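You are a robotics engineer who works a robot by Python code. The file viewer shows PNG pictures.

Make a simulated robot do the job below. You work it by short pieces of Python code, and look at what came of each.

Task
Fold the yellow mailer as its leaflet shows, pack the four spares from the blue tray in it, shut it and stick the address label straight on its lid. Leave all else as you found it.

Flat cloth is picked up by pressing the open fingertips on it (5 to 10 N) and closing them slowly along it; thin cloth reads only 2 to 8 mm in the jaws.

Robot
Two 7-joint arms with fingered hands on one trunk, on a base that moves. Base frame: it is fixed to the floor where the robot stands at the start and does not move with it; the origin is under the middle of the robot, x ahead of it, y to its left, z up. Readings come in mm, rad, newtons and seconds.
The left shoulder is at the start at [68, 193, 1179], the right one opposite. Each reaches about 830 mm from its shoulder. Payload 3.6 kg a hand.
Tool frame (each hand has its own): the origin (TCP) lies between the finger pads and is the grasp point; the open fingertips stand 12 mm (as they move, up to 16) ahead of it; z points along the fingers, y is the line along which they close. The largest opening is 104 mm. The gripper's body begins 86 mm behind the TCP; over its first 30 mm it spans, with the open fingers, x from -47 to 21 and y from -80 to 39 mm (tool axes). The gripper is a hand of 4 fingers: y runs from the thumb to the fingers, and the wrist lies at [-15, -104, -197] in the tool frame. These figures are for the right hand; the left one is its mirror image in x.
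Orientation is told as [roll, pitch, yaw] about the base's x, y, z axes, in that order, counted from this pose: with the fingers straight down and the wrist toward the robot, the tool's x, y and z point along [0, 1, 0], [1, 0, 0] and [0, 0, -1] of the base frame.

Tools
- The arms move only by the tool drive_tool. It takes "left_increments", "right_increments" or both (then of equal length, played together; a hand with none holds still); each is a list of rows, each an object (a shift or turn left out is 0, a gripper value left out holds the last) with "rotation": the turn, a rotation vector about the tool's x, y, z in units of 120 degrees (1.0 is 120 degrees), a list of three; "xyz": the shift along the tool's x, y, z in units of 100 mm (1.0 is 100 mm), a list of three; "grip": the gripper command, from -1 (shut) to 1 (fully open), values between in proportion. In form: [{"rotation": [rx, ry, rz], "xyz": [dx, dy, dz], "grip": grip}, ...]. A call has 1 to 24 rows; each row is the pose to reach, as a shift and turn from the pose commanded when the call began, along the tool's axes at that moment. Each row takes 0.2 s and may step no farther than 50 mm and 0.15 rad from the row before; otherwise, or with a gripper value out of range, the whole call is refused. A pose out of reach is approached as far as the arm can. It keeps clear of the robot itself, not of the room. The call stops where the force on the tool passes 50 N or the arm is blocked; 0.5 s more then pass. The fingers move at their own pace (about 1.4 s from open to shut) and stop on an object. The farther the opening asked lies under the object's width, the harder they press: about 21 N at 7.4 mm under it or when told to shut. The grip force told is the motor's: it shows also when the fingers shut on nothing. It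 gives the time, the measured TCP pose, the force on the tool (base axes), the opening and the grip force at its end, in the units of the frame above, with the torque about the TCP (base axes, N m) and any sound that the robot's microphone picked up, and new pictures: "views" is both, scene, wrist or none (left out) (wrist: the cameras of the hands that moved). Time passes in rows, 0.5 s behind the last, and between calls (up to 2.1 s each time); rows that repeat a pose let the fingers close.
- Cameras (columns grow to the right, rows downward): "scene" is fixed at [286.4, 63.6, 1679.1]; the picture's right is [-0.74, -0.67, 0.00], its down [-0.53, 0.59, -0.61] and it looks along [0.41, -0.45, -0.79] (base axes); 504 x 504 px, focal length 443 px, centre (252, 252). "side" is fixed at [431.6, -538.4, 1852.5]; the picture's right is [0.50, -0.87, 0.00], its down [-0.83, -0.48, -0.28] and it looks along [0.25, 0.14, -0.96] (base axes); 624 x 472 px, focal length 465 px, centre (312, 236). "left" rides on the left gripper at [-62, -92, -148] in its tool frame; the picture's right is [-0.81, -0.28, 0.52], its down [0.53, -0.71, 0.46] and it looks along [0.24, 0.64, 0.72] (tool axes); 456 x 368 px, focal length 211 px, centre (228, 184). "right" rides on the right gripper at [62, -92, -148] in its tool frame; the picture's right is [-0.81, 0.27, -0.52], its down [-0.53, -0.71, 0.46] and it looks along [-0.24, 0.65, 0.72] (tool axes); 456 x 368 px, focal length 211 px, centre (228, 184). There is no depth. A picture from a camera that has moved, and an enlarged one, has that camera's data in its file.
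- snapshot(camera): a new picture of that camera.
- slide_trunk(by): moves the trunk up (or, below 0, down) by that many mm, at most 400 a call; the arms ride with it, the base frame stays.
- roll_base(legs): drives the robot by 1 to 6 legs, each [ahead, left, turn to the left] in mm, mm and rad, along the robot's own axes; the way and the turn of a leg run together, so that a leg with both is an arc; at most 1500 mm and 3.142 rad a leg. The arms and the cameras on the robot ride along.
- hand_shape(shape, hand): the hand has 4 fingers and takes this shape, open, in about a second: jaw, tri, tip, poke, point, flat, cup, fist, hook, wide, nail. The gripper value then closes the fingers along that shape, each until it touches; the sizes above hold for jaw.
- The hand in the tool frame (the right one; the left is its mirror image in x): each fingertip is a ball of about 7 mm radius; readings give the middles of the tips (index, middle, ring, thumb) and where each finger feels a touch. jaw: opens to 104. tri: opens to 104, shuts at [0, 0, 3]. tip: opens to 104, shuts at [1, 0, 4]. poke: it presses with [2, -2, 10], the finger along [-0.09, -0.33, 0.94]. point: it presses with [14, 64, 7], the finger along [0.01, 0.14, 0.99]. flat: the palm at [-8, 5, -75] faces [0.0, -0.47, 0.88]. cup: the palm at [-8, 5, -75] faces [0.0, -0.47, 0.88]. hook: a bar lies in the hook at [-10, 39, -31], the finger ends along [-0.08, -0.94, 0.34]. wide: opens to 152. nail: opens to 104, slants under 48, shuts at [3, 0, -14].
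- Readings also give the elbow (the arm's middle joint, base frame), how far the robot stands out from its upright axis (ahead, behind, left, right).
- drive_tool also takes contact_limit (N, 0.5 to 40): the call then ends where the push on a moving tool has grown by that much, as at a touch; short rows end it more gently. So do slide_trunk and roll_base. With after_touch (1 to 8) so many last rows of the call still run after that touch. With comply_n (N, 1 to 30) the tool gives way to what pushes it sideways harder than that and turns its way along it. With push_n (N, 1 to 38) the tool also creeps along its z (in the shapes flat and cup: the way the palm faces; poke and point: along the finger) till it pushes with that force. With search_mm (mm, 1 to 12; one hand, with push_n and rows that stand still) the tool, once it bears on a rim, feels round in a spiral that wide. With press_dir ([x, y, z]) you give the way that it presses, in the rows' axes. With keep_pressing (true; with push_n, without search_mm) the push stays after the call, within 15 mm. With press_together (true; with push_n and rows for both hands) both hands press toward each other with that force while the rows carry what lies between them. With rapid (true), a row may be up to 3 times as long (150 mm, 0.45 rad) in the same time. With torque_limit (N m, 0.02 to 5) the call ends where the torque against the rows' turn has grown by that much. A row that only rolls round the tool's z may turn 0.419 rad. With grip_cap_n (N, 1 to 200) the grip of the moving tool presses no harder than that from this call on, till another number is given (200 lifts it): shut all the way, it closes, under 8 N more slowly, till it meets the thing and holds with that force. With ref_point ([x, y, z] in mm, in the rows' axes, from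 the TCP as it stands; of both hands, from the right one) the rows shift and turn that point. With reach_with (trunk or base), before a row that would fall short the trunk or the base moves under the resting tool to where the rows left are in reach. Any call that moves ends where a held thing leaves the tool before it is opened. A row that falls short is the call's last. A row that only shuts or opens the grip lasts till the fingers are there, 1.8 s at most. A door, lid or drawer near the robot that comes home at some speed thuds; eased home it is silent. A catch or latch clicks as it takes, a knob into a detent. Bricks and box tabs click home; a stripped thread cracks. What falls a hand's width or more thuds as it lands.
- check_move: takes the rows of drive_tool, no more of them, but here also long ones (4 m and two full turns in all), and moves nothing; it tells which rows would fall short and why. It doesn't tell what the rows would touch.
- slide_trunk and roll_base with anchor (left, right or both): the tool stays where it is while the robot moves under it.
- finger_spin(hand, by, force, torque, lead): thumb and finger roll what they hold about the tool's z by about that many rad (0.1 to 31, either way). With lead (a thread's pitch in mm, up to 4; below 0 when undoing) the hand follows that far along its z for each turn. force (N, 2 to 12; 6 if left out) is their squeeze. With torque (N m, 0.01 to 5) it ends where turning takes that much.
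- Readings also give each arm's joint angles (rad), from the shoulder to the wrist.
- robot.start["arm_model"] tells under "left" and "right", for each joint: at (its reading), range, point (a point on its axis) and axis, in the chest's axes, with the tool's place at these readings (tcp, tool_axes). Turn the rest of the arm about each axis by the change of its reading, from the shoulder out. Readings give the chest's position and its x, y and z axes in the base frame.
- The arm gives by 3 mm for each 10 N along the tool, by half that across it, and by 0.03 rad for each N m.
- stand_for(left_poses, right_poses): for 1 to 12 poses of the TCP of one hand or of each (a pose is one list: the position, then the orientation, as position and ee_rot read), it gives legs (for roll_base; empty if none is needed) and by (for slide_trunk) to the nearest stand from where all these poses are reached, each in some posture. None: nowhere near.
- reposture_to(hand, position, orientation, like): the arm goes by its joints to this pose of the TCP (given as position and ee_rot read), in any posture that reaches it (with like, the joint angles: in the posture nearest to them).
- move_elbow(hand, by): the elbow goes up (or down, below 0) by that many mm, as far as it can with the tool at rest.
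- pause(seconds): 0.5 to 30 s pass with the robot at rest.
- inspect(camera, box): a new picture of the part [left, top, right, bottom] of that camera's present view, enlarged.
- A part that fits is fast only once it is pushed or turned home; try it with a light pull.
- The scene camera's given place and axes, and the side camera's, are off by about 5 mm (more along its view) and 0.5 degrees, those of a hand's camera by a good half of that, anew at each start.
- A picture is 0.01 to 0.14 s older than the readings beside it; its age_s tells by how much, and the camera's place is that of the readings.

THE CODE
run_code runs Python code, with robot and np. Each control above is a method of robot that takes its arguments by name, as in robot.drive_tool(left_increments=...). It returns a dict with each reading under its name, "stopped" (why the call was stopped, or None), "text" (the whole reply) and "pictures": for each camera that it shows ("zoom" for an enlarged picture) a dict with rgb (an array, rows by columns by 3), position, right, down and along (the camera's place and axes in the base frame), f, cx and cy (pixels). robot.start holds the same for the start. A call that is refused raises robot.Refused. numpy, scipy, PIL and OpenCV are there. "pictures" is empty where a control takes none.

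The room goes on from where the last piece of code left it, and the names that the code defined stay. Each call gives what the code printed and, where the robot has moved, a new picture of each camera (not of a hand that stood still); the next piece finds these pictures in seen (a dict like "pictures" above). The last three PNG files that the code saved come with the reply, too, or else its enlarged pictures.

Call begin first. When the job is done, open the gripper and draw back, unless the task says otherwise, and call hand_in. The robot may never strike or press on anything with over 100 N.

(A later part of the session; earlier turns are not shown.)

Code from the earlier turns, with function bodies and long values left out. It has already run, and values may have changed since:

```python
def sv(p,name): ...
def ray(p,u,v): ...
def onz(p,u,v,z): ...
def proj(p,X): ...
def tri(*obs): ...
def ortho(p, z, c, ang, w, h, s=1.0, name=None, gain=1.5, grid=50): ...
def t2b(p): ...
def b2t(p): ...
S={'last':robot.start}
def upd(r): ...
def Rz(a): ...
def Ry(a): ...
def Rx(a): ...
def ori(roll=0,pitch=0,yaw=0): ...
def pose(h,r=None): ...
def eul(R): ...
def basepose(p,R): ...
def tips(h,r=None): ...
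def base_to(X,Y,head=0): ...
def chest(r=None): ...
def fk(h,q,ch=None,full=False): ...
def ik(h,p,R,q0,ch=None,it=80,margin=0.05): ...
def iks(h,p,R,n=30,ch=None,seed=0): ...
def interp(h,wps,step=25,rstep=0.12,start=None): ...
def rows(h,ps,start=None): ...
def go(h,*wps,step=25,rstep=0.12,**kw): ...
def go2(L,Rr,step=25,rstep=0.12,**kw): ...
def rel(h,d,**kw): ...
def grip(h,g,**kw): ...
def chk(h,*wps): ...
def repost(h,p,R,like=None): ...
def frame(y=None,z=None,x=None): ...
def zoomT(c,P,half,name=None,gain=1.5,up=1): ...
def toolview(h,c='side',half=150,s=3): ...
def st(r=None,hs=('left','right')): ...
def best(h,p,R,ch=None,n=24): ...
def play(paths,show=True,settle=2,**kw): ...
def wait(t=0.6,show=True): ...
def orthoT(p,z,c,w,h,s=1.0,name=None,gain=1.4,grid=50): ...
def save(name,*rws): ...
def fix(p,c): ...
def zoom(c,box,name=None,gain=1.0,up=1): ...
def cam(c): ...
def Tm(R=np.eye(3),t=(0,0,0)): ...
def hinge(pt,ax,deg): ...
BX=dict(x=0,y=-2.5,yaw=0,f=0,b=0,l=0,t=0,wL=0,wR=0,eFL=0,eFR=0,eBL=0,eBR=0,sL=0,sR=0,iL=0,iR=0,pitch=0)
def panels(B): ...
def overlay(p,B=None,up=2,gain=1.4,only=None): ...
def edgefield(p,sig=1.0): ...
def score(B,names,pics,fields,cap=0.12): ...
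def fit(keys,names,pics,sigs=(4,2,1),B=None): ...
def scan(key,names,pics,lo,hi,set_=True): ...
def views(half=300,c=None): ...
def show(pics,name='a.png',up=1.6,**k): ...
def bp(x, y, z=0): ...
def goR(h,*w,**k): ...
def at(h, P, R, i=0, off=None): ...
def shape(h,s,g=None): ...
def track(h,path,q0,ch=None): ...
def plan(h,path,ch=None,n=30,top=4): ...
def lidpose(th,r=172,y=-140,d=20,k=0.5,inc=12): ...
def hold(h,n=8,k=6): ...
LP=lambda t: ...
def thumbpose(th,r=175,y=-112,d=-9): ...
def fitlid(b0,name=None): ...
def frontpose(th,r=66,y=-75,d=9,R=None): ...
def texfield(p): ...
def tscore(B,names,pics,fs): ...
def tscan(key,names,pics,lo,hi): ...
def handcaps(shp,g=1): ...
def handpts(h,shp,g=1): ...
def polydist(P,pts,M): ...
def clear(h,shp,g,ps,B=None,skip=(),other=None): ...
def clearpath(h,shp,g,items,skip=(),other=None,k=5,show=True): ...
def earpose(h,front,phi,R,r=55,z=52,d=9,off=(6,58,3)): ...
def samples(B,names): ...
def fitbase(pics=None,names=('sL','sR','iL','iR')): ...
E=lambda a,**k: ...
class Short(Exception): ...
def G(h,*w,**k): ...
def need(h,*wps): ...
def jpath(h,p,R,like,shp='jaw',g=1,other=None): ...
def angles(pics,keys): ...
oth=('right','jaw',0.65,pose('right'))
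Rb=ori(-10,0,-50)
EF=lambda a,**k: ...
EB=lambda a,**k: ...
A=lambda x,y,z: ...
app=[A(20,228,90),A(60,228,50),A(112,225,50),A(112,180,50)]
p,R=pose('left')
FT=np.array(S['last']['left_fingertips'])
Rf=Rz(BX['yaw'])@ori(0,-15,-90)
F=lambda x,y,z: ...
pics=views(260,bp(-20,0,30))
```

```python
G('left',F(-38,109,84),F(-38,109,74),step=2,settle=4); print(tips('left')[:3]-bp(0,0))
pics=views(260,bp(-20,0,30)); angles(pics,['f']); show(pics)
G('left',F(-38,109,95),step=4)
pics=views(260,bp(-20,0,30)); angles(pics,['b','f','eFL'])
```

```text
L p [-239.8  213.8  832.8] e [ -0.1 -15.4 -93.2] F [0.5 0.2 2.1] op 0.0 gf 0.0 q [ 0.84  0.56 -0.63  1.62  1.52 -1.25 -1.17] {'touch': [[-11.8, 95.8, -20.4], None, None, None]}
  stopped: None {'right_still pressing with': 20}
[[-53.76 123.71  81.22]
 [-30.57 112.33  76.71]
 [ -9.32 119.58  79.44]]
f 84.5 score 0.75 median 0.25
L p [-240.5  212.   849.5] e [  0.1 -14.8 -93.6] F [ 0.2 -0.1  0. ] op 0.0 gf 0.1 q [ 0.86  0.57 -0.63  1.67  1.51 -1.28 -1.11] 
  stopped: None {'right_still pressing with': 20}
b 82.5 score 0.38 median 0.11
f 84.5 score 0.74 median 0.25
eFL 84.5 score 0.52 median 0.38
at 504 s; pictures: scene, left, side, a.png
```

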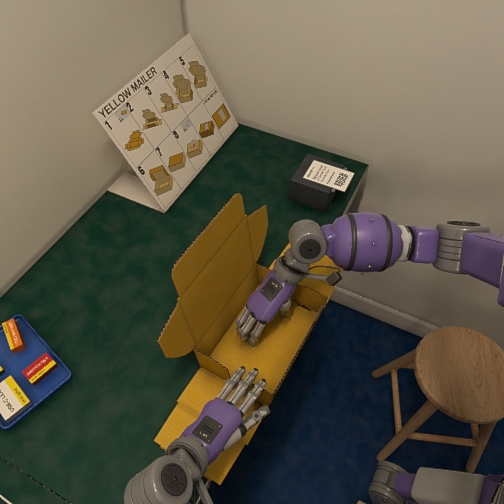

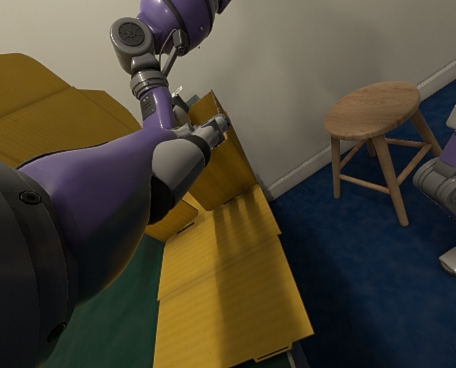

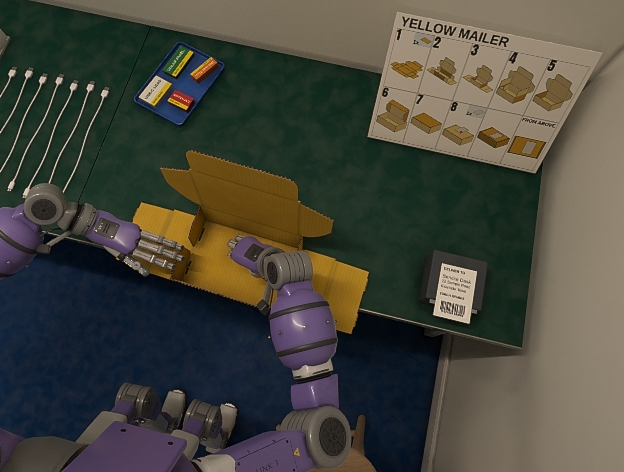

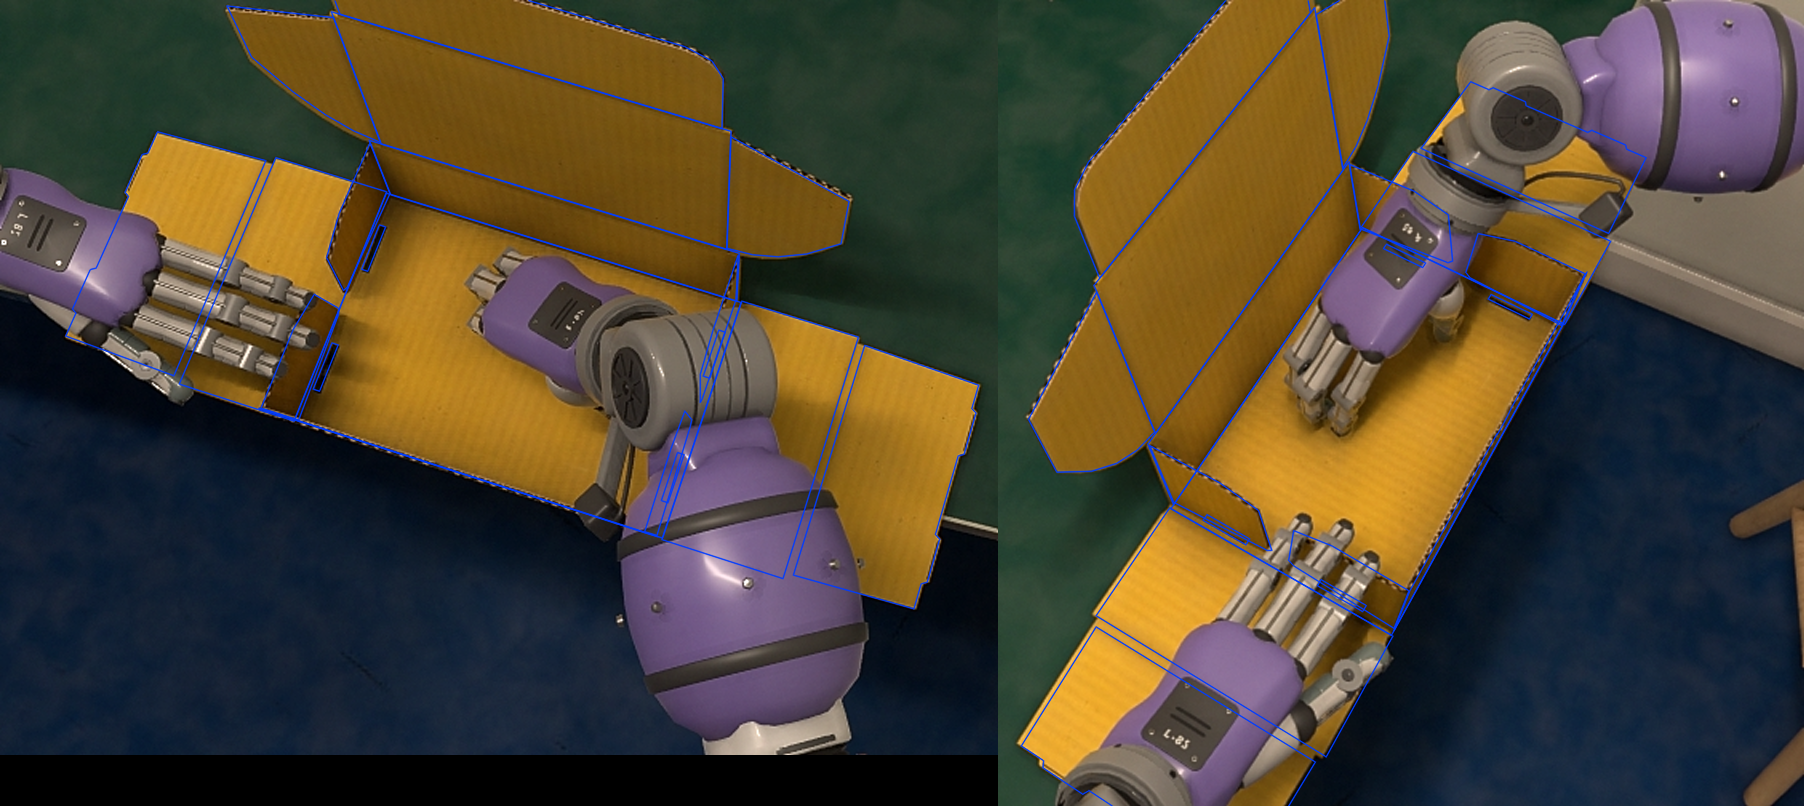

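```python
BX['eFL']=90
def boxtips(h): return ((tips(h)-bp(0,0))@Rz(BX['yaw'])).round(1)
G('left',F(-14,104,92),F(-14,104,80),step=6); G('left',F(-14,104,68),step=2,settle=4); print(boxtips('left')[:3].tolist())
pics=views(260,bp(-20,0,30)); angles(pics,['f','b'])
G('left',F(-14,104,95),step=4)
G('left',F(14,104,92),F(14,104,80),step=6); G('left',F(14,104,71),step=2,settle=4); print(boxtips('left')[:3].tolist())
pics=views(260,bp(-20,0,30)); angles(pics,['f','b'])
G('left',F(14,104,100),step=4); G('left',F(0,220,130))
pics=views(260,bp(-20,0,30)); angles(pics,['b','f','eFL','eBL']); show(pics)
```

```text
L p [-216.9  208.3  839.3] e [ -0.1 -14.8 -93.6] F [ 0.3 -0.2 -0.2] op 0.0 gf 0.0 q [ 0.92  0.51 -0.64  1.53  1.51 -1.29 -1.18] 
  stopped: None {'right_still pressing with': 20}
L p [-214.8  206.1  822.8] e [ -0.1 -15.3 -93.5] F [1.1 0.1 2.2] op 0.0 gf 0.1 q [ 0.9   0.49 -0.64  1.49  1.51 -1.27 -1.23] {'touch': [[-12.1, 83.8, -30.9], None, None, None]}
  stopped: None {'right_still pressing with': 20}
[[-34.7, 115.1, 69.7], [-12.5, 104.0, 66.5], [8.3, 112.4, 69.3]]
f 89.5 score 0.68 median 0.25
b 82.5 score 0.38 median 0.1
L p [-216.1  207.4  850. ] e [  0.2 -14.9 -93.6] F [-0.1  0.4 -0. ] op 0.0 gf 0.0 q [ 0.92  0.52 -0.63  1.57  1.52 -1.3  -1.15] 
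  stopped: None {'right_still pressing with': 20}
L p [-189.3  206.3  838.5] e [  0.2 -14.9 -93.6] F [ 0.1 -0.2  0.3] op 0.0 gf 0.1 q [ 0.98  0.45 -0.64  1.4   1.52 -1.31 -1.23] 
  stopped: None {'right_still pressing with': 20}
L p [-189.5  203.6  828.1] e [  0.2 -15.  -93.7] F [-0.3 -0.1  1. ] op 0.0 gf 0.1 q [ 0.98  0.44 -0.65  1.37  1.52 -1.3  -1.27] {'touch': [None, None, [34.7, 84.7, -29.8], None]}
  stopped: None {'right_still pressing with': 20}
[[-10.5, 114.0, 73.8], [12.6, 102.8, 71.4], [34.5, 112.2, 74.2]]
f 87.5 score 0.71 median 0.26
b 83.5 score 0.39 median 0.1
L p [-187.6  204.8  856.3] e [ -0.4 -15.  -93.1] F [-0.  -0.1  0.5] op 0.0 gf 0.1 q [ 1.    0.46 -0.64  1.43  1.52 -1.33 -1.18] 
  stopped: None {'right_still pressing with': 20}
L p [-192.5  322.1  883.1] e [ -0.1 -15.2 -93.6] F [-0.4  0.3 -0.4] op 0.0 gf 0.0 q [ 0.97  0.67 -0.49  1.43  1.69 -1.49 -1.32] 
  stopped: None {'right_still pressing with': 20}
b 84.0 score 0.4 median 0.11
f 87.5 score 0.71 median 0.25
eFL 80.0 score 0.48 median 0.22
eBL 79.0 score 0.5 median 0.19
at 519 s; pictures: scene, left, side, a.png
```

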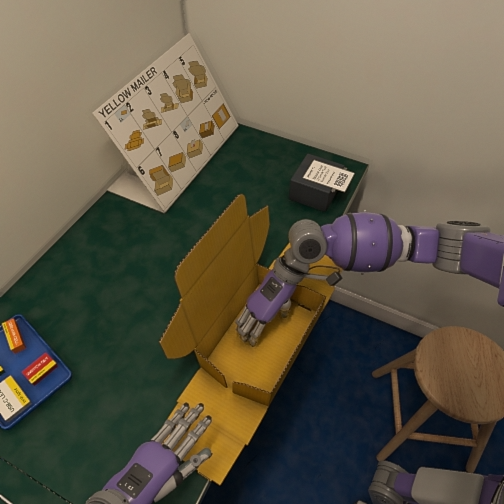

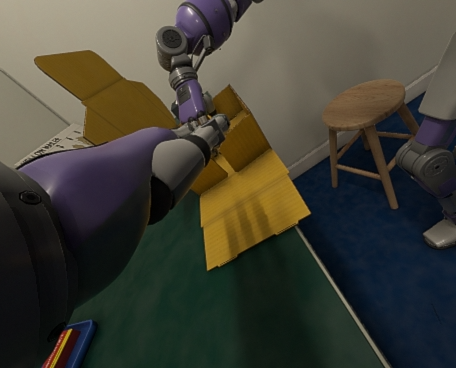

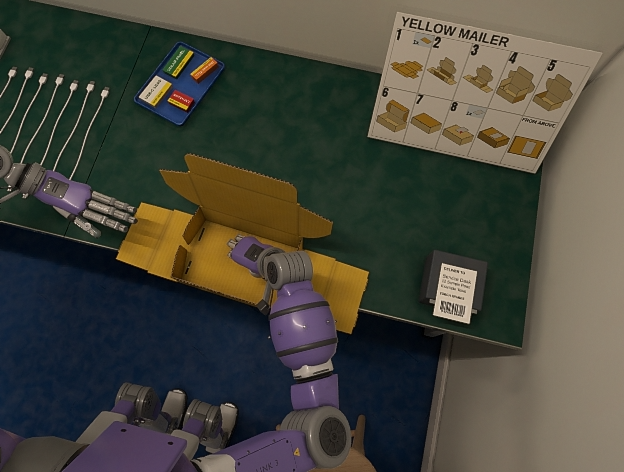

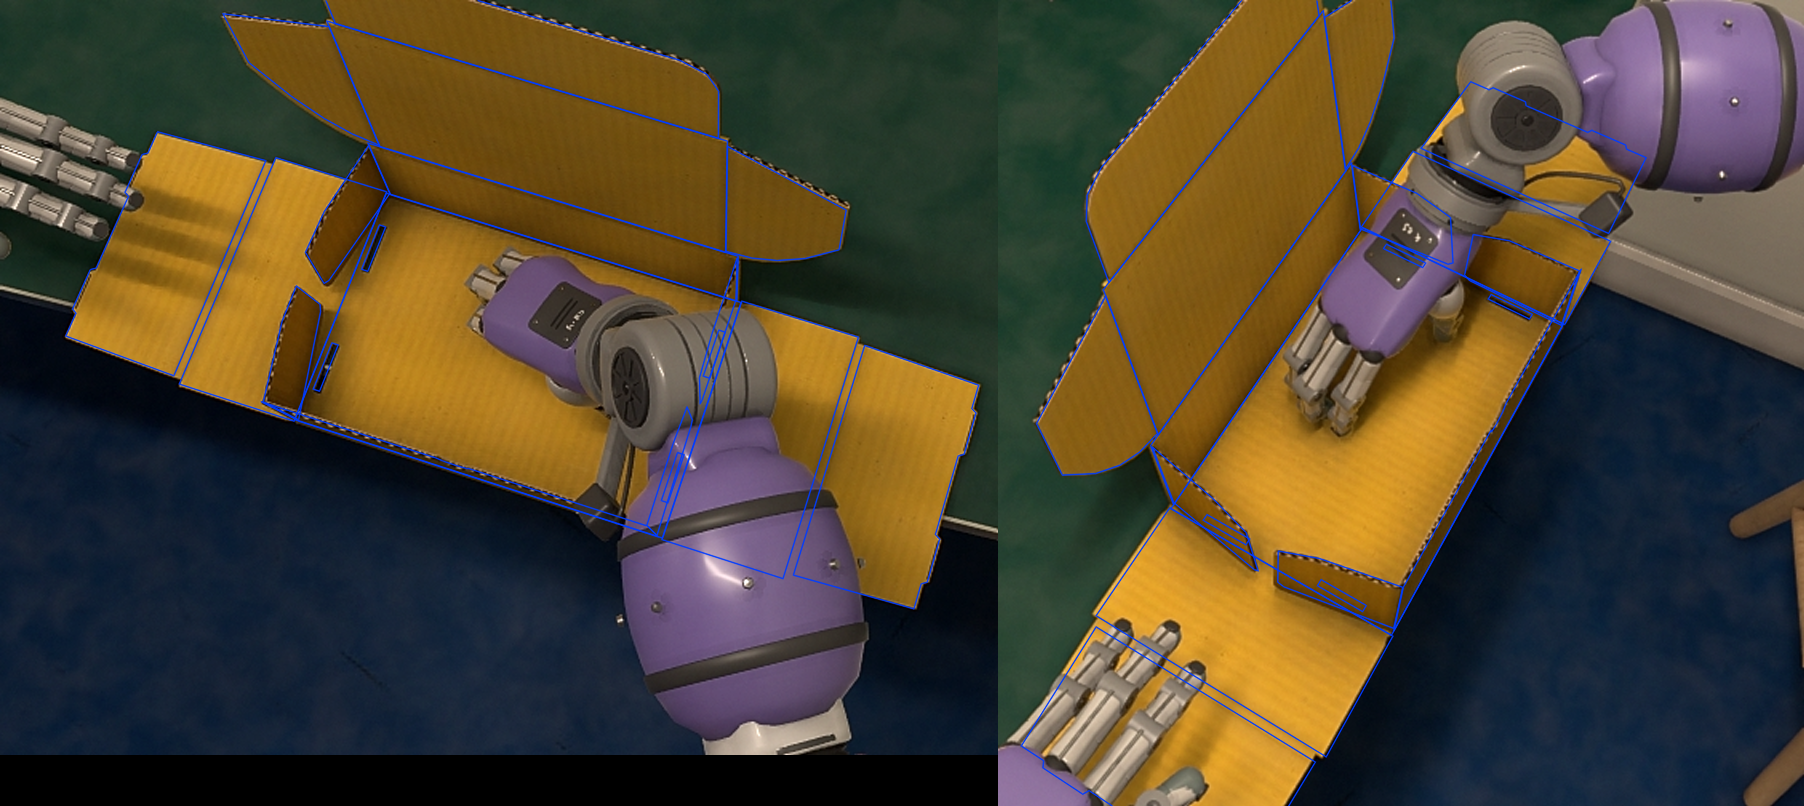

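```python
G('left',F(0,175,100),F(0,165,45),step=20); G('left',F(0,107,45),step=5); G('left',F(0,165,45),F(0,200,110),step=12)
pics=views(260,bp(-20,0,30)); BX['eFL']=BX['eBL']=90; angles(pics,['b','f','eFL','eBL']); show(pics)
def hookpose(h,th,r=66,x=-69,d=9,k=0.75,pitch=-28,yaw=8):
    s=1 if h=='left' else -1; t=np.radians(th)
    R=Rz(BX['yaw'])@Rx(s*max(th,0)*k)@ori(0,pitch,-s*yaw)
    return at(h,bp(x,s*(124+r*np.cos(t)+d*np.sin(t)),r*np.sin(t)-d*np.cos(t)-1.3),R,off=[0,-29,-14.5])
for k in(.6,.75,.9):
    clearpath('left','nail',-0.2,[(hookpose('left',t,k=k),{'sL':t}) for t in range(0,89,11)],skip=[('sL','T2')],other=oth,k=6)
res=plan('left',[hookpose('left',t) for t in range(0,89,22)])
```

```text
L p [-200.   266.7  801.6] e [  0.2 -14.8 -93.7] F [ 0.2  0.6 -0.5] op 0.0 gf 0.1 q [ 0.91  0.54 -0.59  1.33  1.59 -1.33 -1.42] 
  stopped: None {'right_still pressing with': 20}
L p [-201.5  209.9  802.9] e [  0.  -15.1 -93. ] F [0.  1.1 0.2] op 0.0 gf 0.1 q [ 0.92  0.45 -0.64  1.36  1.51 -1.27 -1.31] 
  stopped: None {'right_still pressing with': 20}
L p [-195.3  301.8  866.5] e [ -0.2 -14.7 -93.6] F [-0.1  0.4  0.3] op 0.0 gf 0.0 q [ 0.96  0.63 -0.52  1.44  1.65 -1.45 -1.31] 
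  stopped: None {'right_still pressing with': 20}
b 84.0 score 0.4 median 0.11
f 86.5 score 0.73 median 0.25
eFL 86.0 score 0.47 median 0.23
eBL 90.0 score 0.54 median 0.18
   iL:-4(G1@8) eFL:-4(I2@7) f:2(T1@8) sL:3(T1@0) table:11(I2@0) eBL:12(I1@6)
   eFL:-5(I2@6) f:-0(palm0@8) sL:3(T1@0) iL:4(G1@8) eBL:10(I1@6) table:11(I2@0)
   f:-18(palm0@8) eFL:-9(I2@6) sL:3(T1@0) eBL:9(I1@6) table:11(I2@0) iL:11(M1@8)
   0.08 5 [ 0.46  0.5  -0.95  1.97  2.5   0.89 -1.98] [ 0.77  0.03 -1.33  1.67  2.22  1.7  -2.92] [-572.  479.  941.]
   0.06 5 [ 1.7   0.31 -2.48  1.97 -0.27 -1.51  2.34] [ 1.78 -0.29 -2.39  1.67  0.53 -1.95  1.37] [-323.  430. 1122.]
   0.06 5 [ 1.05  0.64 -1.66  1.97 -0.57 -1.21  1.68] [ 1.12  0.05 -1.69  1.67 -0.53 -1.95  0.51] [-449.  514. 1010.]
   0.06 5 [ 0.27  0.34 -0.69  1.97  2.55  0.74 -2.27] [ 0.74  0.03 -1.3   1.67  2.19  1.67 -2.94] [-624.  435.  923.]
at 527 s; pictures: scene, left, side, a.png
```

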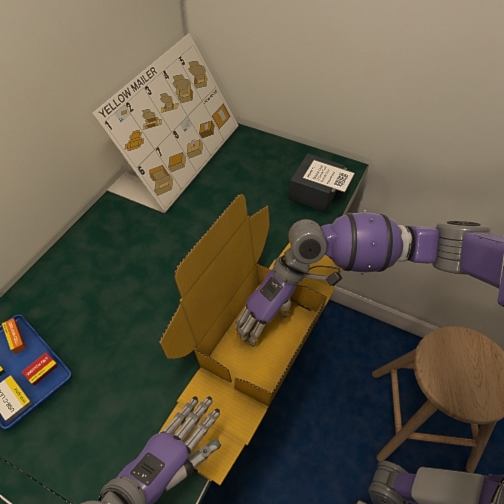

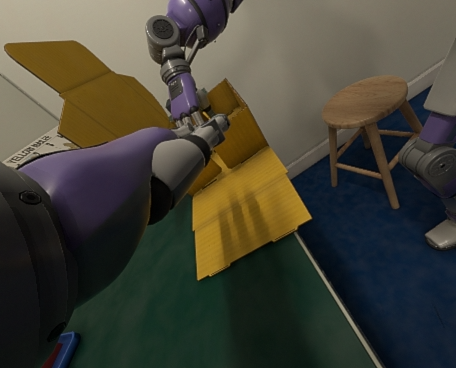

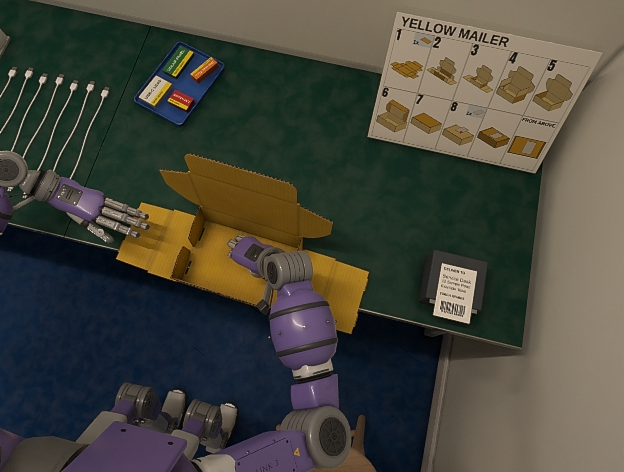

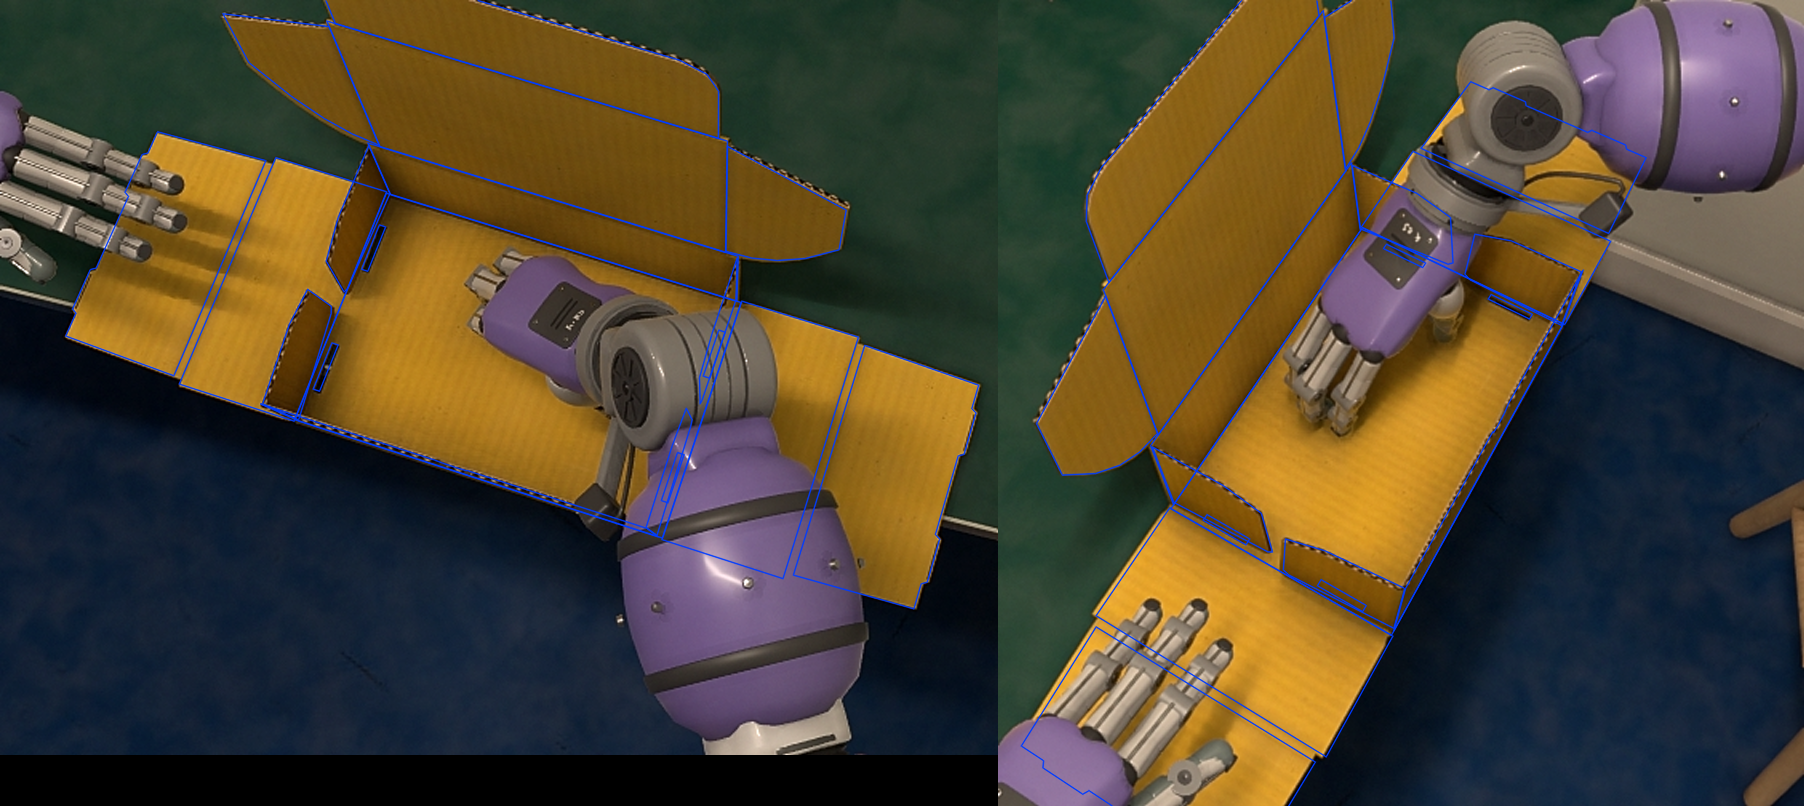

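```python
def touch(h,shp,g,ps,name,B,side=-1,parts=None,gap=0):
    """shift pose along the panel normal so that the hand just touches it from the given side (-1: outer face)"""
    P,r,N=handpts(h,shp,g); pts,M=panels(B)[name]; n=M[:3,2]*side
    if parts: m=np.zeros(len(N),bool); [m.__ior__(np.char.startswith(N,a)) for a in parts]; P,r=P[m],r[m]
    W=ps[0]+P@ps[1].T; s=40.
    for _ in range(60):
        d=(polydist(W+n*s,pts,M)-r).min()-gap
        if d<0.1 or s<-60: break
        s-=d
    return (ps[0]+n*s,ps[1])
def liftpose(h,th,r=60,pitch=-24,yaw=30,x0=-59):
    s=1 if h=='left' else -1; t=np.radians(th); key='sL' if s>0 else 'sR'
    R=Rz(BX['yaw'])@ori(0,pitch+np.interp(th,[10,60],[0,12]),-s*yaw)
    x=x0+np.interp(th,[14,40],[0,22])
    ps=at(h,bp(x,s*(124+r*np.cos(t)+9*np.sin(t)),r*np.sin(t)-9*np.cos(t)),R,off=[11*s,106,-20])
    return touch(h,'flat',1,ps,key,{**BX,key:th},parts=['I','M','G'])
ths=list(range(0,89,11))
for t in ths:
    print(t,end=''); clearpath('left','flat',1,[(liftpose('left',t),{'sL':t})],other=oth,k=4)
res=plan('left',[liftpose('left',t) for t in range(0,89,22)])
print(liftpose('left',0)[0]+liftpose('left',0)[1]@[15,-104,-197])
```

```text
0   sL:0(M1@0) table:5(G2@0) iL:6(G1@0) base:42(I2@0)
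11   sL:0(M1@0) iL:5(M1@0) table:5(G2@0) base:40(I2@0)
22   sL:0(M1@0) table:1(G2@0) iL:2(M1@0) base:40(I2@0)
33   sL:0(I1@0) iL:2(M0@0) table:11(G2@0) eFL:39(I2@0)
44   sL:0(I2@0) iL:7(M0@0) table:21(G2@0) eFL:35(I2@0)
55   sL:-0(I2@0) iL:9(I0@0) eFL:31(I2@0) table:31(G2@0)
66   sL:-0(I2@0) iL:11(I0@0) eFL:24(I2@0) f:30(T2@0)
77   sL:0(I2@0) iL:13(I1@0) eFL:15(I2@0) f:24(T2@0)
88   sL:-0(I2@0) eFL:4(I2@0) iL:14(I1@0) f:16(I1@0)
   0.21 5 [-0.15  0.09 -0.11  1.93  0.89 -0.53 -1.03] [-0.05 -0.18 -0.13  2.3   0.27 -1.15 -0.64] [-744.  376.  943.]
   0.21 5 [-0.14  0.17 -0.17  1.93  0.84 -0.46 -0.91] [-0.05 -0.12 -0.16  2.3   0.26 -1.14 -0.58] [-740.  398.  944.]
   0.21 5 [ 0.88  0.88 -1.72  1.93 -0.95 -0.74  1.82] [ 1.22  0.87 -1.76  2.3  -0.16 -1.01  1.32] [-511.  573. 1027.]
   0.21 5 [ 1.02  0.86 -1.9   1.93 -0.94 -0.82  1.9 ] [ 1.35  0.85 -1.91  2.3  -0.18 -1.03  1.43] [-486.  569. 1036.]
[-469.06  339.92  859.06]
at 527 s; pictures: none, as the robot has not moved
```

```python
def liftpose(h,th,r=58,pitch=-28,yaw=30,x0=-61,gap=0):
    s=1 if h=='left' else -1; t=np.radians(th); key='sL' if s>0 else 'sR'
    R=Rz(BX['yaw'])@ori(0,pitch+np.interp(th,[20,60],[0,14]),-s*yaw)
    x=x0+np.interp(th,[22,45],[0,24])
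    ps=at(h,bp(x,s*(124+r*np.cos(t)+9*np.sin(t)),r*np.sin(t)-9*np.cos(t)),R,off=[11*s,106,-20])
    return touch(h,'flat',1,ps,key,{**BX,key:th},parts=['I','M','G'],gap=gap)
p0,Rq=liftpose('left',0,gap=6)
app=[(p0+[-70,40,130],Rq),(p0+[-55,10,0],Rq),(p0,Rq)]
clearpath('left','flat',1,[((p,R),{}) for p,R,g in interp('left',app,step=10)],other=oth)
clearpath('left','flat',1,[(liftpose('left',t),{'sL':t}) for t in range(0,89,4)],other=oth)
need('left',*app,*[liftpose('left',t) for t in range(0,89,11)])
G('left',*app[:2],step=25); G('left',app[2],step=8,contact_limit=3); print(boxtips('left').tolist())
pics=views(200,bp(-40,180,20)); show(pics)
```

```text
sL:6(M1@40) table:7(G2@40) iL:12(M1@40) base:42(I2@40) f:44(I2@40)
   sL:-0(I2@5) eFL:4(I2@22) iL:6(G1@0) table:7(G2@3) f:15(I1@22)
L p [-385.5  236.   712.4] e [ -0.5 -28.2 -33.4] F [ 0.3 -0.3 -0.7] op 0.0 gf 0.1 q [-0.21  0.48 -0.42  1.91  0.71 -0.04 -0.58] 
  stopped: None {'right_still pressing with': 20}
L p [-330.4  225.   713.2] e [ -0.1 -27.8 -33.6] F [ 0.3  0.1 -0.3] op 0.0 gf 0.1 q [-0.06  0.4  -0.4   1.85  0.69 -0.17 -0.57] 
  stopped: None {'right_still pressing with': 20}
[[-82.5, 165.9, -23.2], [-60.4, 180.1, -22.8], [-59.8, 203.2, -26.9], [-136.1, 164.2, -21.3]]
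at 533 s; pictures: scene, left, side, a.png
```

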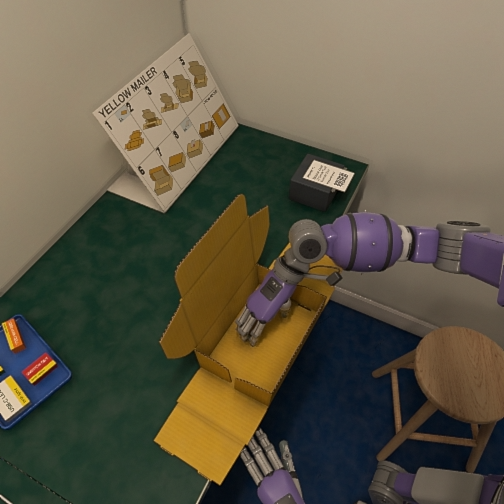

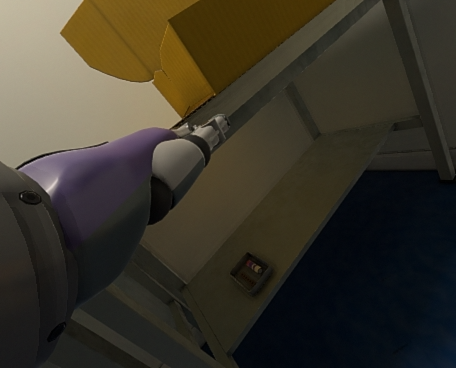

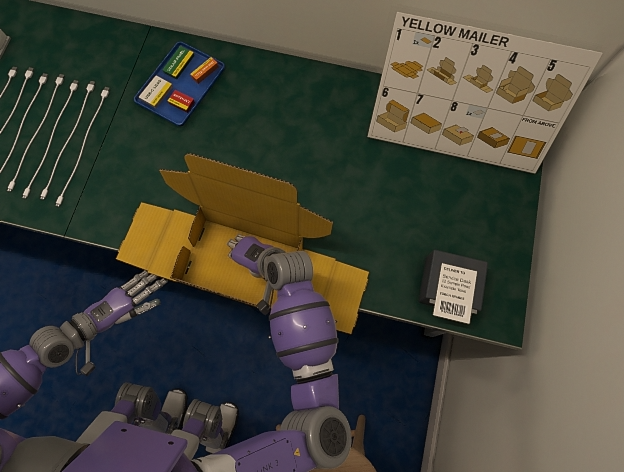

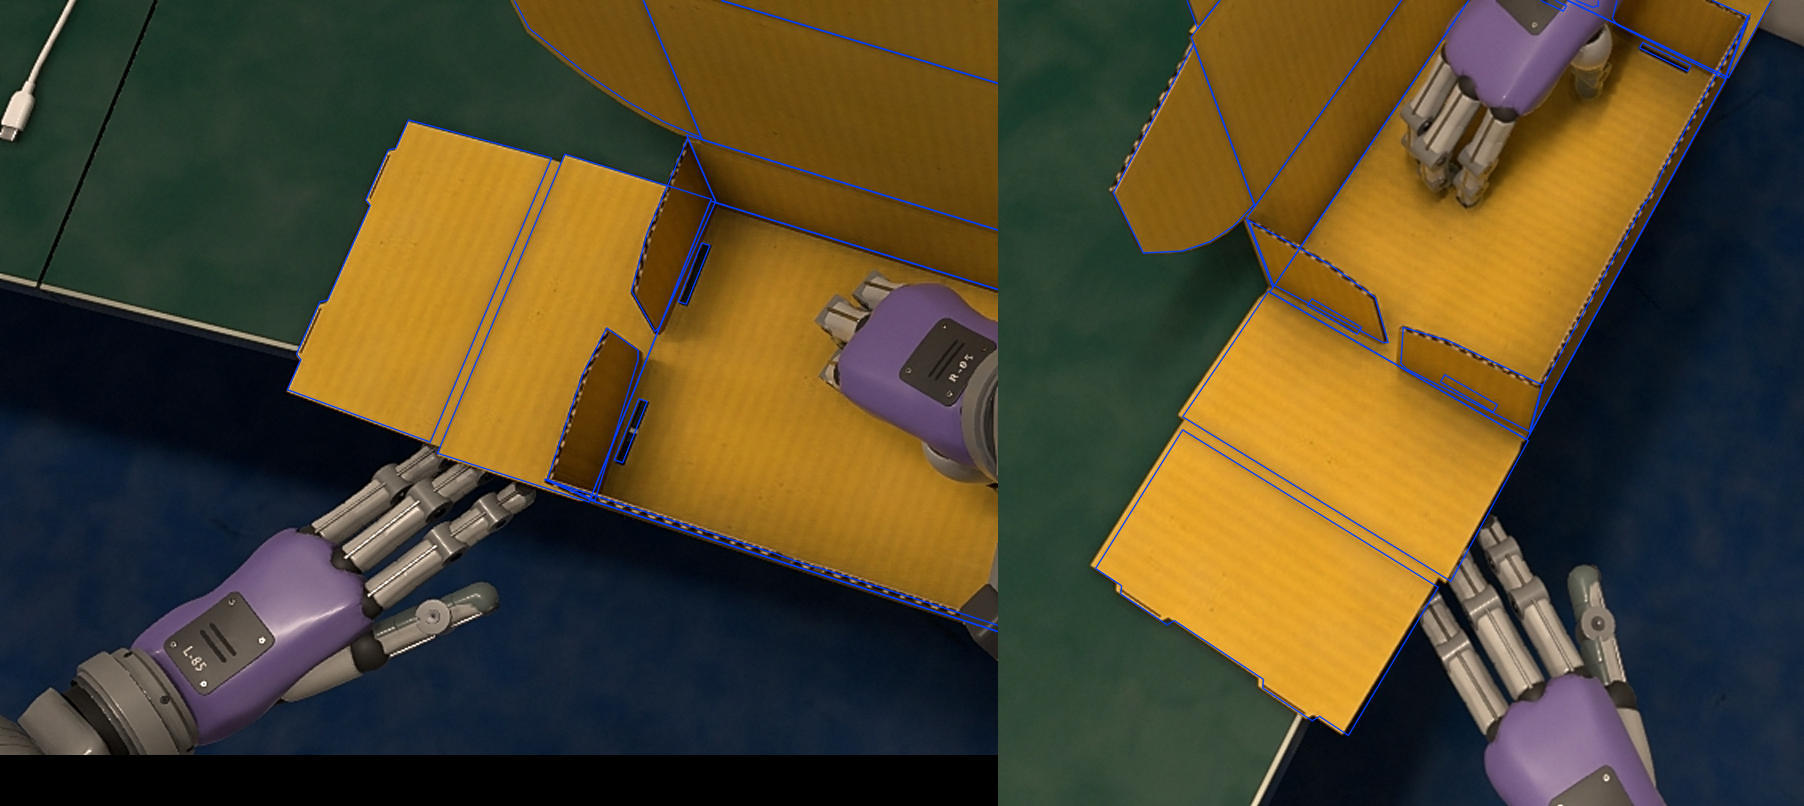

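```python
def seg(h,poses,lim=8,step=6,**k):
    r=G(h,*poses,step=step,settle=3,**k)
    if np.linalg.norm(r[h+'_mean force'])>lim: raise Short('force')
    return r
for a in [(2,10,18,24),(32,40,48,55)]:
    seg('left',[liftpose('left',t) for t in a])
BX['sL']=55
pics=views(200,bp(-10,150,60)); tscan('sL',['sL','iL'],pics,30,75); show(pics)
for a in [(64,72),(80,86)]:
    seg('left',[liftpose('left',t) for t in a])
pics=views(200,bp(-10,120,70)); tscan('sL',['sL','iL'],pics,70,100); show(pics,'b.png')
```

```text
L p [-331.1  228.7  746.9] e [  0.2 -26.4 -33.3] F [-1.   0.1 -2.2] op 0.0 gf 0.1 q [-0.13  0.31 -0.27  2.    0.68 -0.36 -0.63] {'touch': [None, [8.1, 94.7, -42.7], None, None]}
  stopped: None {'right_still pressing with': 20}
L p [-314.2  224.6  791.3] e [  0.1 -15.7 -33.6] F [-0.1  1.3 -2. ] op 0.0 gf 0.1 q [-0.03  0.21 -0.24  2.2   0.37 -0.86 -0.36] {'touch': [[-16.2, 99.7, -31.4], None, None, None]}
  stopped: None {'right_still pressing with': 20}
sL 57.5 score 0.33 median 0.19
L p [-317.3  214.   804.8] e [  0.1 -14.3 -33.4] F [-0.2  1.8 -1. ] op 96.1 gf 0.0 q [-0.    0.22 -0.3   2.26  0.28 -0.93 -0.25] {'touch': [[-16.1, 102.6, -22.3], None, None, None]}
  stopped: None {'right_still pressing with': 20}
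L p [-320.   201.4  813.2] e [  0.1 -14.4 -33.4] F [ 0.2  1.2 -0.4] op 0.0 gf 0.1 q [ 0.02  0.24 -0.36  2.28  0.22 -0.95 -0.17] {'touch': [[-17.4, 105.1, -26.6], None, None, None]}
  stopped: None {'right_still pressing with': 20}
sL 88.0 score 0.32 median 0.24
at 542 s; pictures: scene, left, side, a.png, b.png
```

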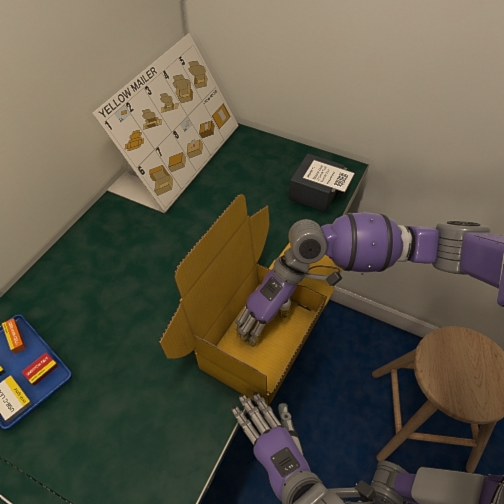

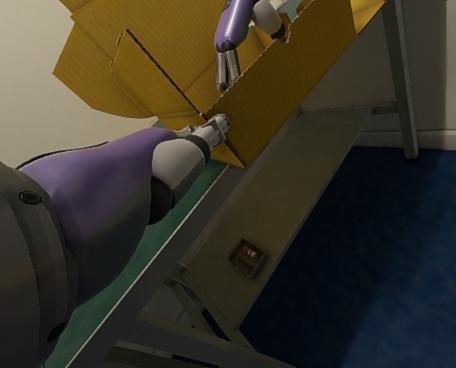

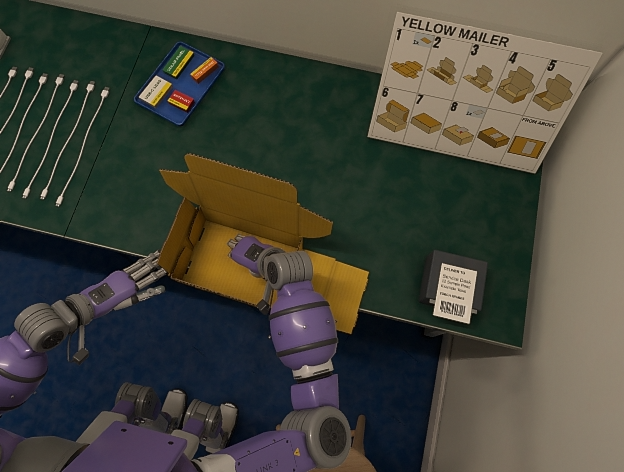

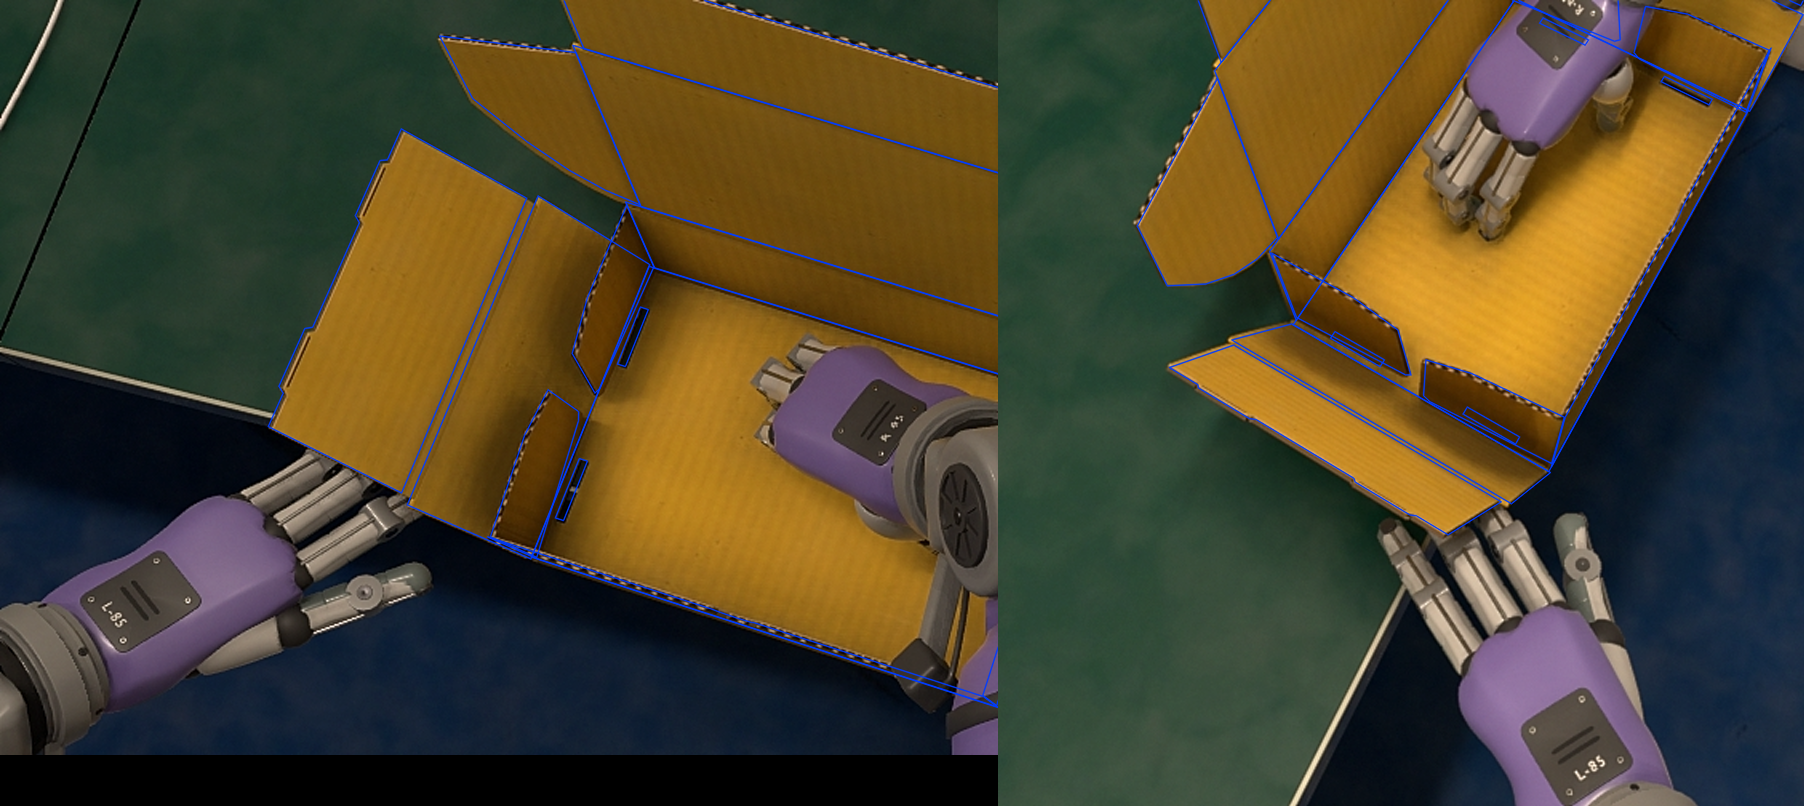

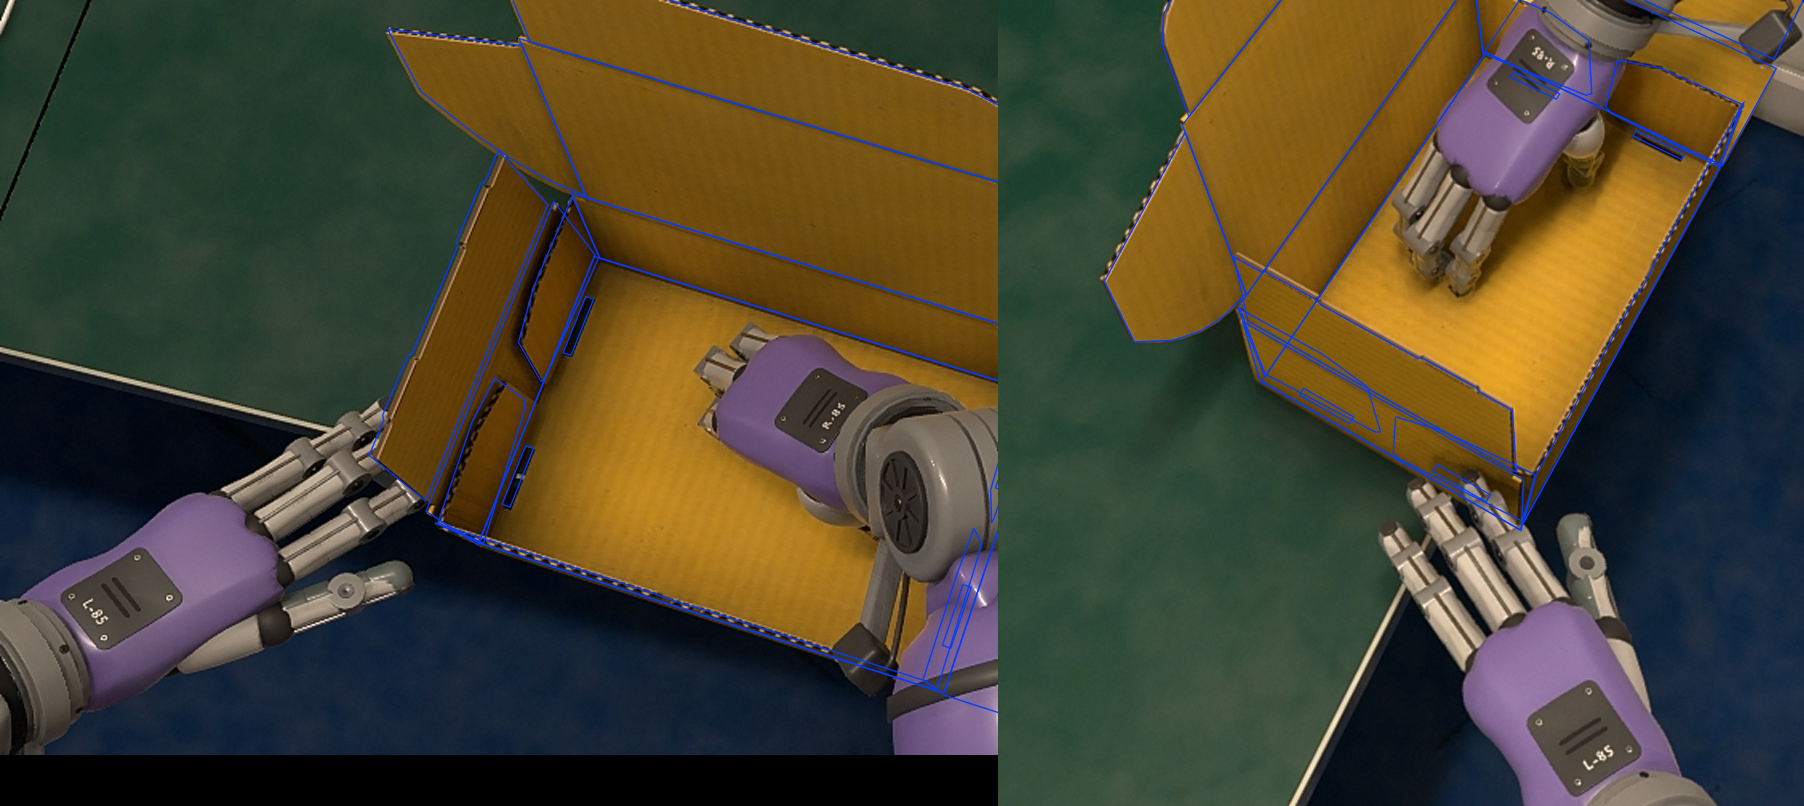

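```python
G('left',*[liftpose('left',t) for t in (75,62,50,42)],step=8)
p,R=pose('left'); G('left',(p+[-60,30,0],R),(p+[-60,60,80],R))
pics=views(220,bp(-10,120,60)); fitbase(pics,('sR','iR')); tscan('sL',['sL','iL'],pics,30,80); show(pics)
def rollpose(h,phi,th=90,x=-12,press=0):
    s=1 if h=='left' else -1
    rho=np.interp(phi,[0,90,120,150,180],[42,42,46,50,52]); hT=np.interp(phi,[60,90,120,150,180],[62,58,50,38,29])
    f=np.radians(phi)
    H=np.array([-5.5*np.sin(f/2),79.5+5.5*np.cos(f/2)])
    Fc=H+rho*np.array([-np.sin(f),np.cos(f)])+9.5*np.array([np.cos(f),np.sin(f)])
    if phi>=60:
        Tc=np.array([9.5-press,hT]); d=Fc-Tc; al=-np.degrees(np.arctan2(d[1],-d[0])); op=np.linalg.norm(d)-15
    else: al=np.interp(th,[50,90],[-42,-49.5]); op=52
    if phi<=110: op=52
    t=np.radians(90-th); c,sn=np.cos(t),np.sin(t); Fc=np.array([c*Fc[0]+sn*Fc[1],-sn*Fc[0]+c*Fc[1]])
    R=Rz(BX['yaw'])@ori(0,al,-90*s); g=op/52-1
    if phi>=60: ps=at(h,bp(x,s*(124+Tc[0]),Tc[1]-1.3),R,off=[0,-(op/2+7.5),3])
    else: ps=at(h,bp(x,s*(124+Fc[0]),Fc[1]-1.3),R,off=[0,op/2+7.5,3])
    return ps[0],R,g
oth=('right','jaw',0.65,pose('right'))
for th,phi in [(45,0),(60,0),(75,0),(90,0),(90,20),(90,40),(90,60),(90,75),(90,90),(90,105),(90,120),(90,135),(90,150),(90,165),(90,180)]:
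    p,R,g=rollpose('left',phi,th); print(th,phi,round((g+1)*52),eul(R)[1].round(),end='')
    clearpath('left','jaw',g,[((p,R),{'sL':th,'iL':phi})],other=oth,k=5)
clearpath('right','jaw',0.65,[(pose('right'),{'sL':90,'iL':a}) for a in range(60,150,10)])
res=plan('left',[rollpose('left',ph,th)[:2] for th,ph in [(45,0),(90,0),(90,60),(90,90),(90,120),(90,180)]])
```

```text
L p [-317.5  227.6  772.8] e [ -0.3 -19.9 -33.5] F [0.4 0.1 0.2] op 0.0 gf 0.1 q [-0.04  0.36 -0.32  2.13  0.37 -0.61 -0.23] 
  stopped: None {'right_still pressing with': 20}
L p [-376.6  285.5  852.7] e [ -0.2 -20.  -33.5] F [-0.  -0.2 -0.1] op 0.0 gf 0.0 q [-0.34  0.59 -0.09  2.5   0.46 -0.65 -0.13] 
  stopped: None {'right_still pressing with': 20}
{'x': -203.7, 'y': 3.8, 'yaw': -3.7} 0.244
sL 54.5 score 0.31 median 0.18
45 0 52 -42.0   iL:-10(M1@0) table:32(T2@0) sL:39(M2@0) eFL:89(M2@0) wL:93(G1@0)
60 0 52 -44.0   iL:0(M1@0) sL:38(M2@0) table:53(T2@0) eFL:71(I2@0) wL:76(G1@0)
75 0 52 -47.0   iL:2(M2@0) sL:37(M2@0) eFL:54(I2@0) eBL:60(G2@0) table:66(T2@0)
90 0 52 -50.0   iL:2(M2@0) sL:37(M2@0) eFL:43(T2@0) eBL:48(G2@0) wL:66(palm0@0)
90 20 52 -50.0   iL:0(M2@0) sL:28(T2@0) eFL:28(T2@0) eBL:38(T2@0) wL:63(palm0@0)
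90 40 52 -50.0   iL:-1(M2@0) eFL:12(T2@0) sL:12(T2@0) eBL:25(T2@0) wL:61(palm0@0)
90 60 52 -50.0   iL:-2(M2@0) eFL:-2(T2@0) sL:-0(T2@0) eBL:17(T2@0) base:54(T2@0)
90 75 52 -41.0   iL:-2(M2@0) eFL:-2(T2@0) sL:-0(T2@0) eBL:16(T2@0) base:52(T2@0)
90 90 52 -32.0   eFL:-2(T2@0) iL:-1(M2@0) sL:-0(T2@0) eBL:16(T2@0) base:50(T2@0)
90 105 52 -24.0   eFL:-2(T2@0) iL:-1(M2@0) sL:-1(T2@0) eBL:16(T2@0) base:46(T2@0)
90 120 46 -17.0   iL:-2(M2@0) eFL:-2(T2@0) sL:-1(T2@0) eBL:15(T2@0) base:42(T2@0)
90 135 41 -11.0   iL:-3(M2@0) eFL:-2(T2@0) sL:-1(T2@0) eBL:15(T2@0) base:36(T2@0)
90 150 33 -5.0   iL:-3(M2@0) eFL:-2(T2@0) sL:-1(T2@0) eBL:14(T2@0) base:29(T2@0)
90 165 22 0.0   iL:-3(M2@0) eFL:-2(T2@0) sL:-1(T2@0) eBL:13(G2@0) base:23(M2@0)
90 180 10 4.0   iL:-3(M2@0) eFL:-3(T2@0) sL:-1(T2@0) eBL:-0(G2@0) base:17(M2@0)
   base:-0(M2@0) table:3(M2@0) iL:12(M0@5) b:26(G2@0) l:34(palm0@0)
   0.58 6 [ 0.94  0.59 -0.64  1.17 -0.96  1.36  1.45] [ 1.35  0.4  -1.27  1.49 -1.76  1.09  2.42] [-449.  509. 1005.]
   0.55 6 [ 0.88  0.51 -0.46  1.17  2.02 -1.45 -1.64] [ 1.2   0.34 -1.05  1.49  1.24 -1.24 -0.77] [-455.  490.  989.]
   0.55 6 [ 0.88  0.51 -0.46  1.17  2.02 -1.45 -1.64] [ 1.2   0.34 -1.05  1.49  1.24 -1.24 -0.77] [-455.  490.  989.]
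   0.55 6 [ 0.88  0.5  -0.44  1.17  2.01 -1.46 -1.63] [ 1.19  0.34 -1.03  1.49  1.22 -1.25 -0.77] [-455.  488.  988.]
at 546 s; pictures: scene, left, side, a.png
```

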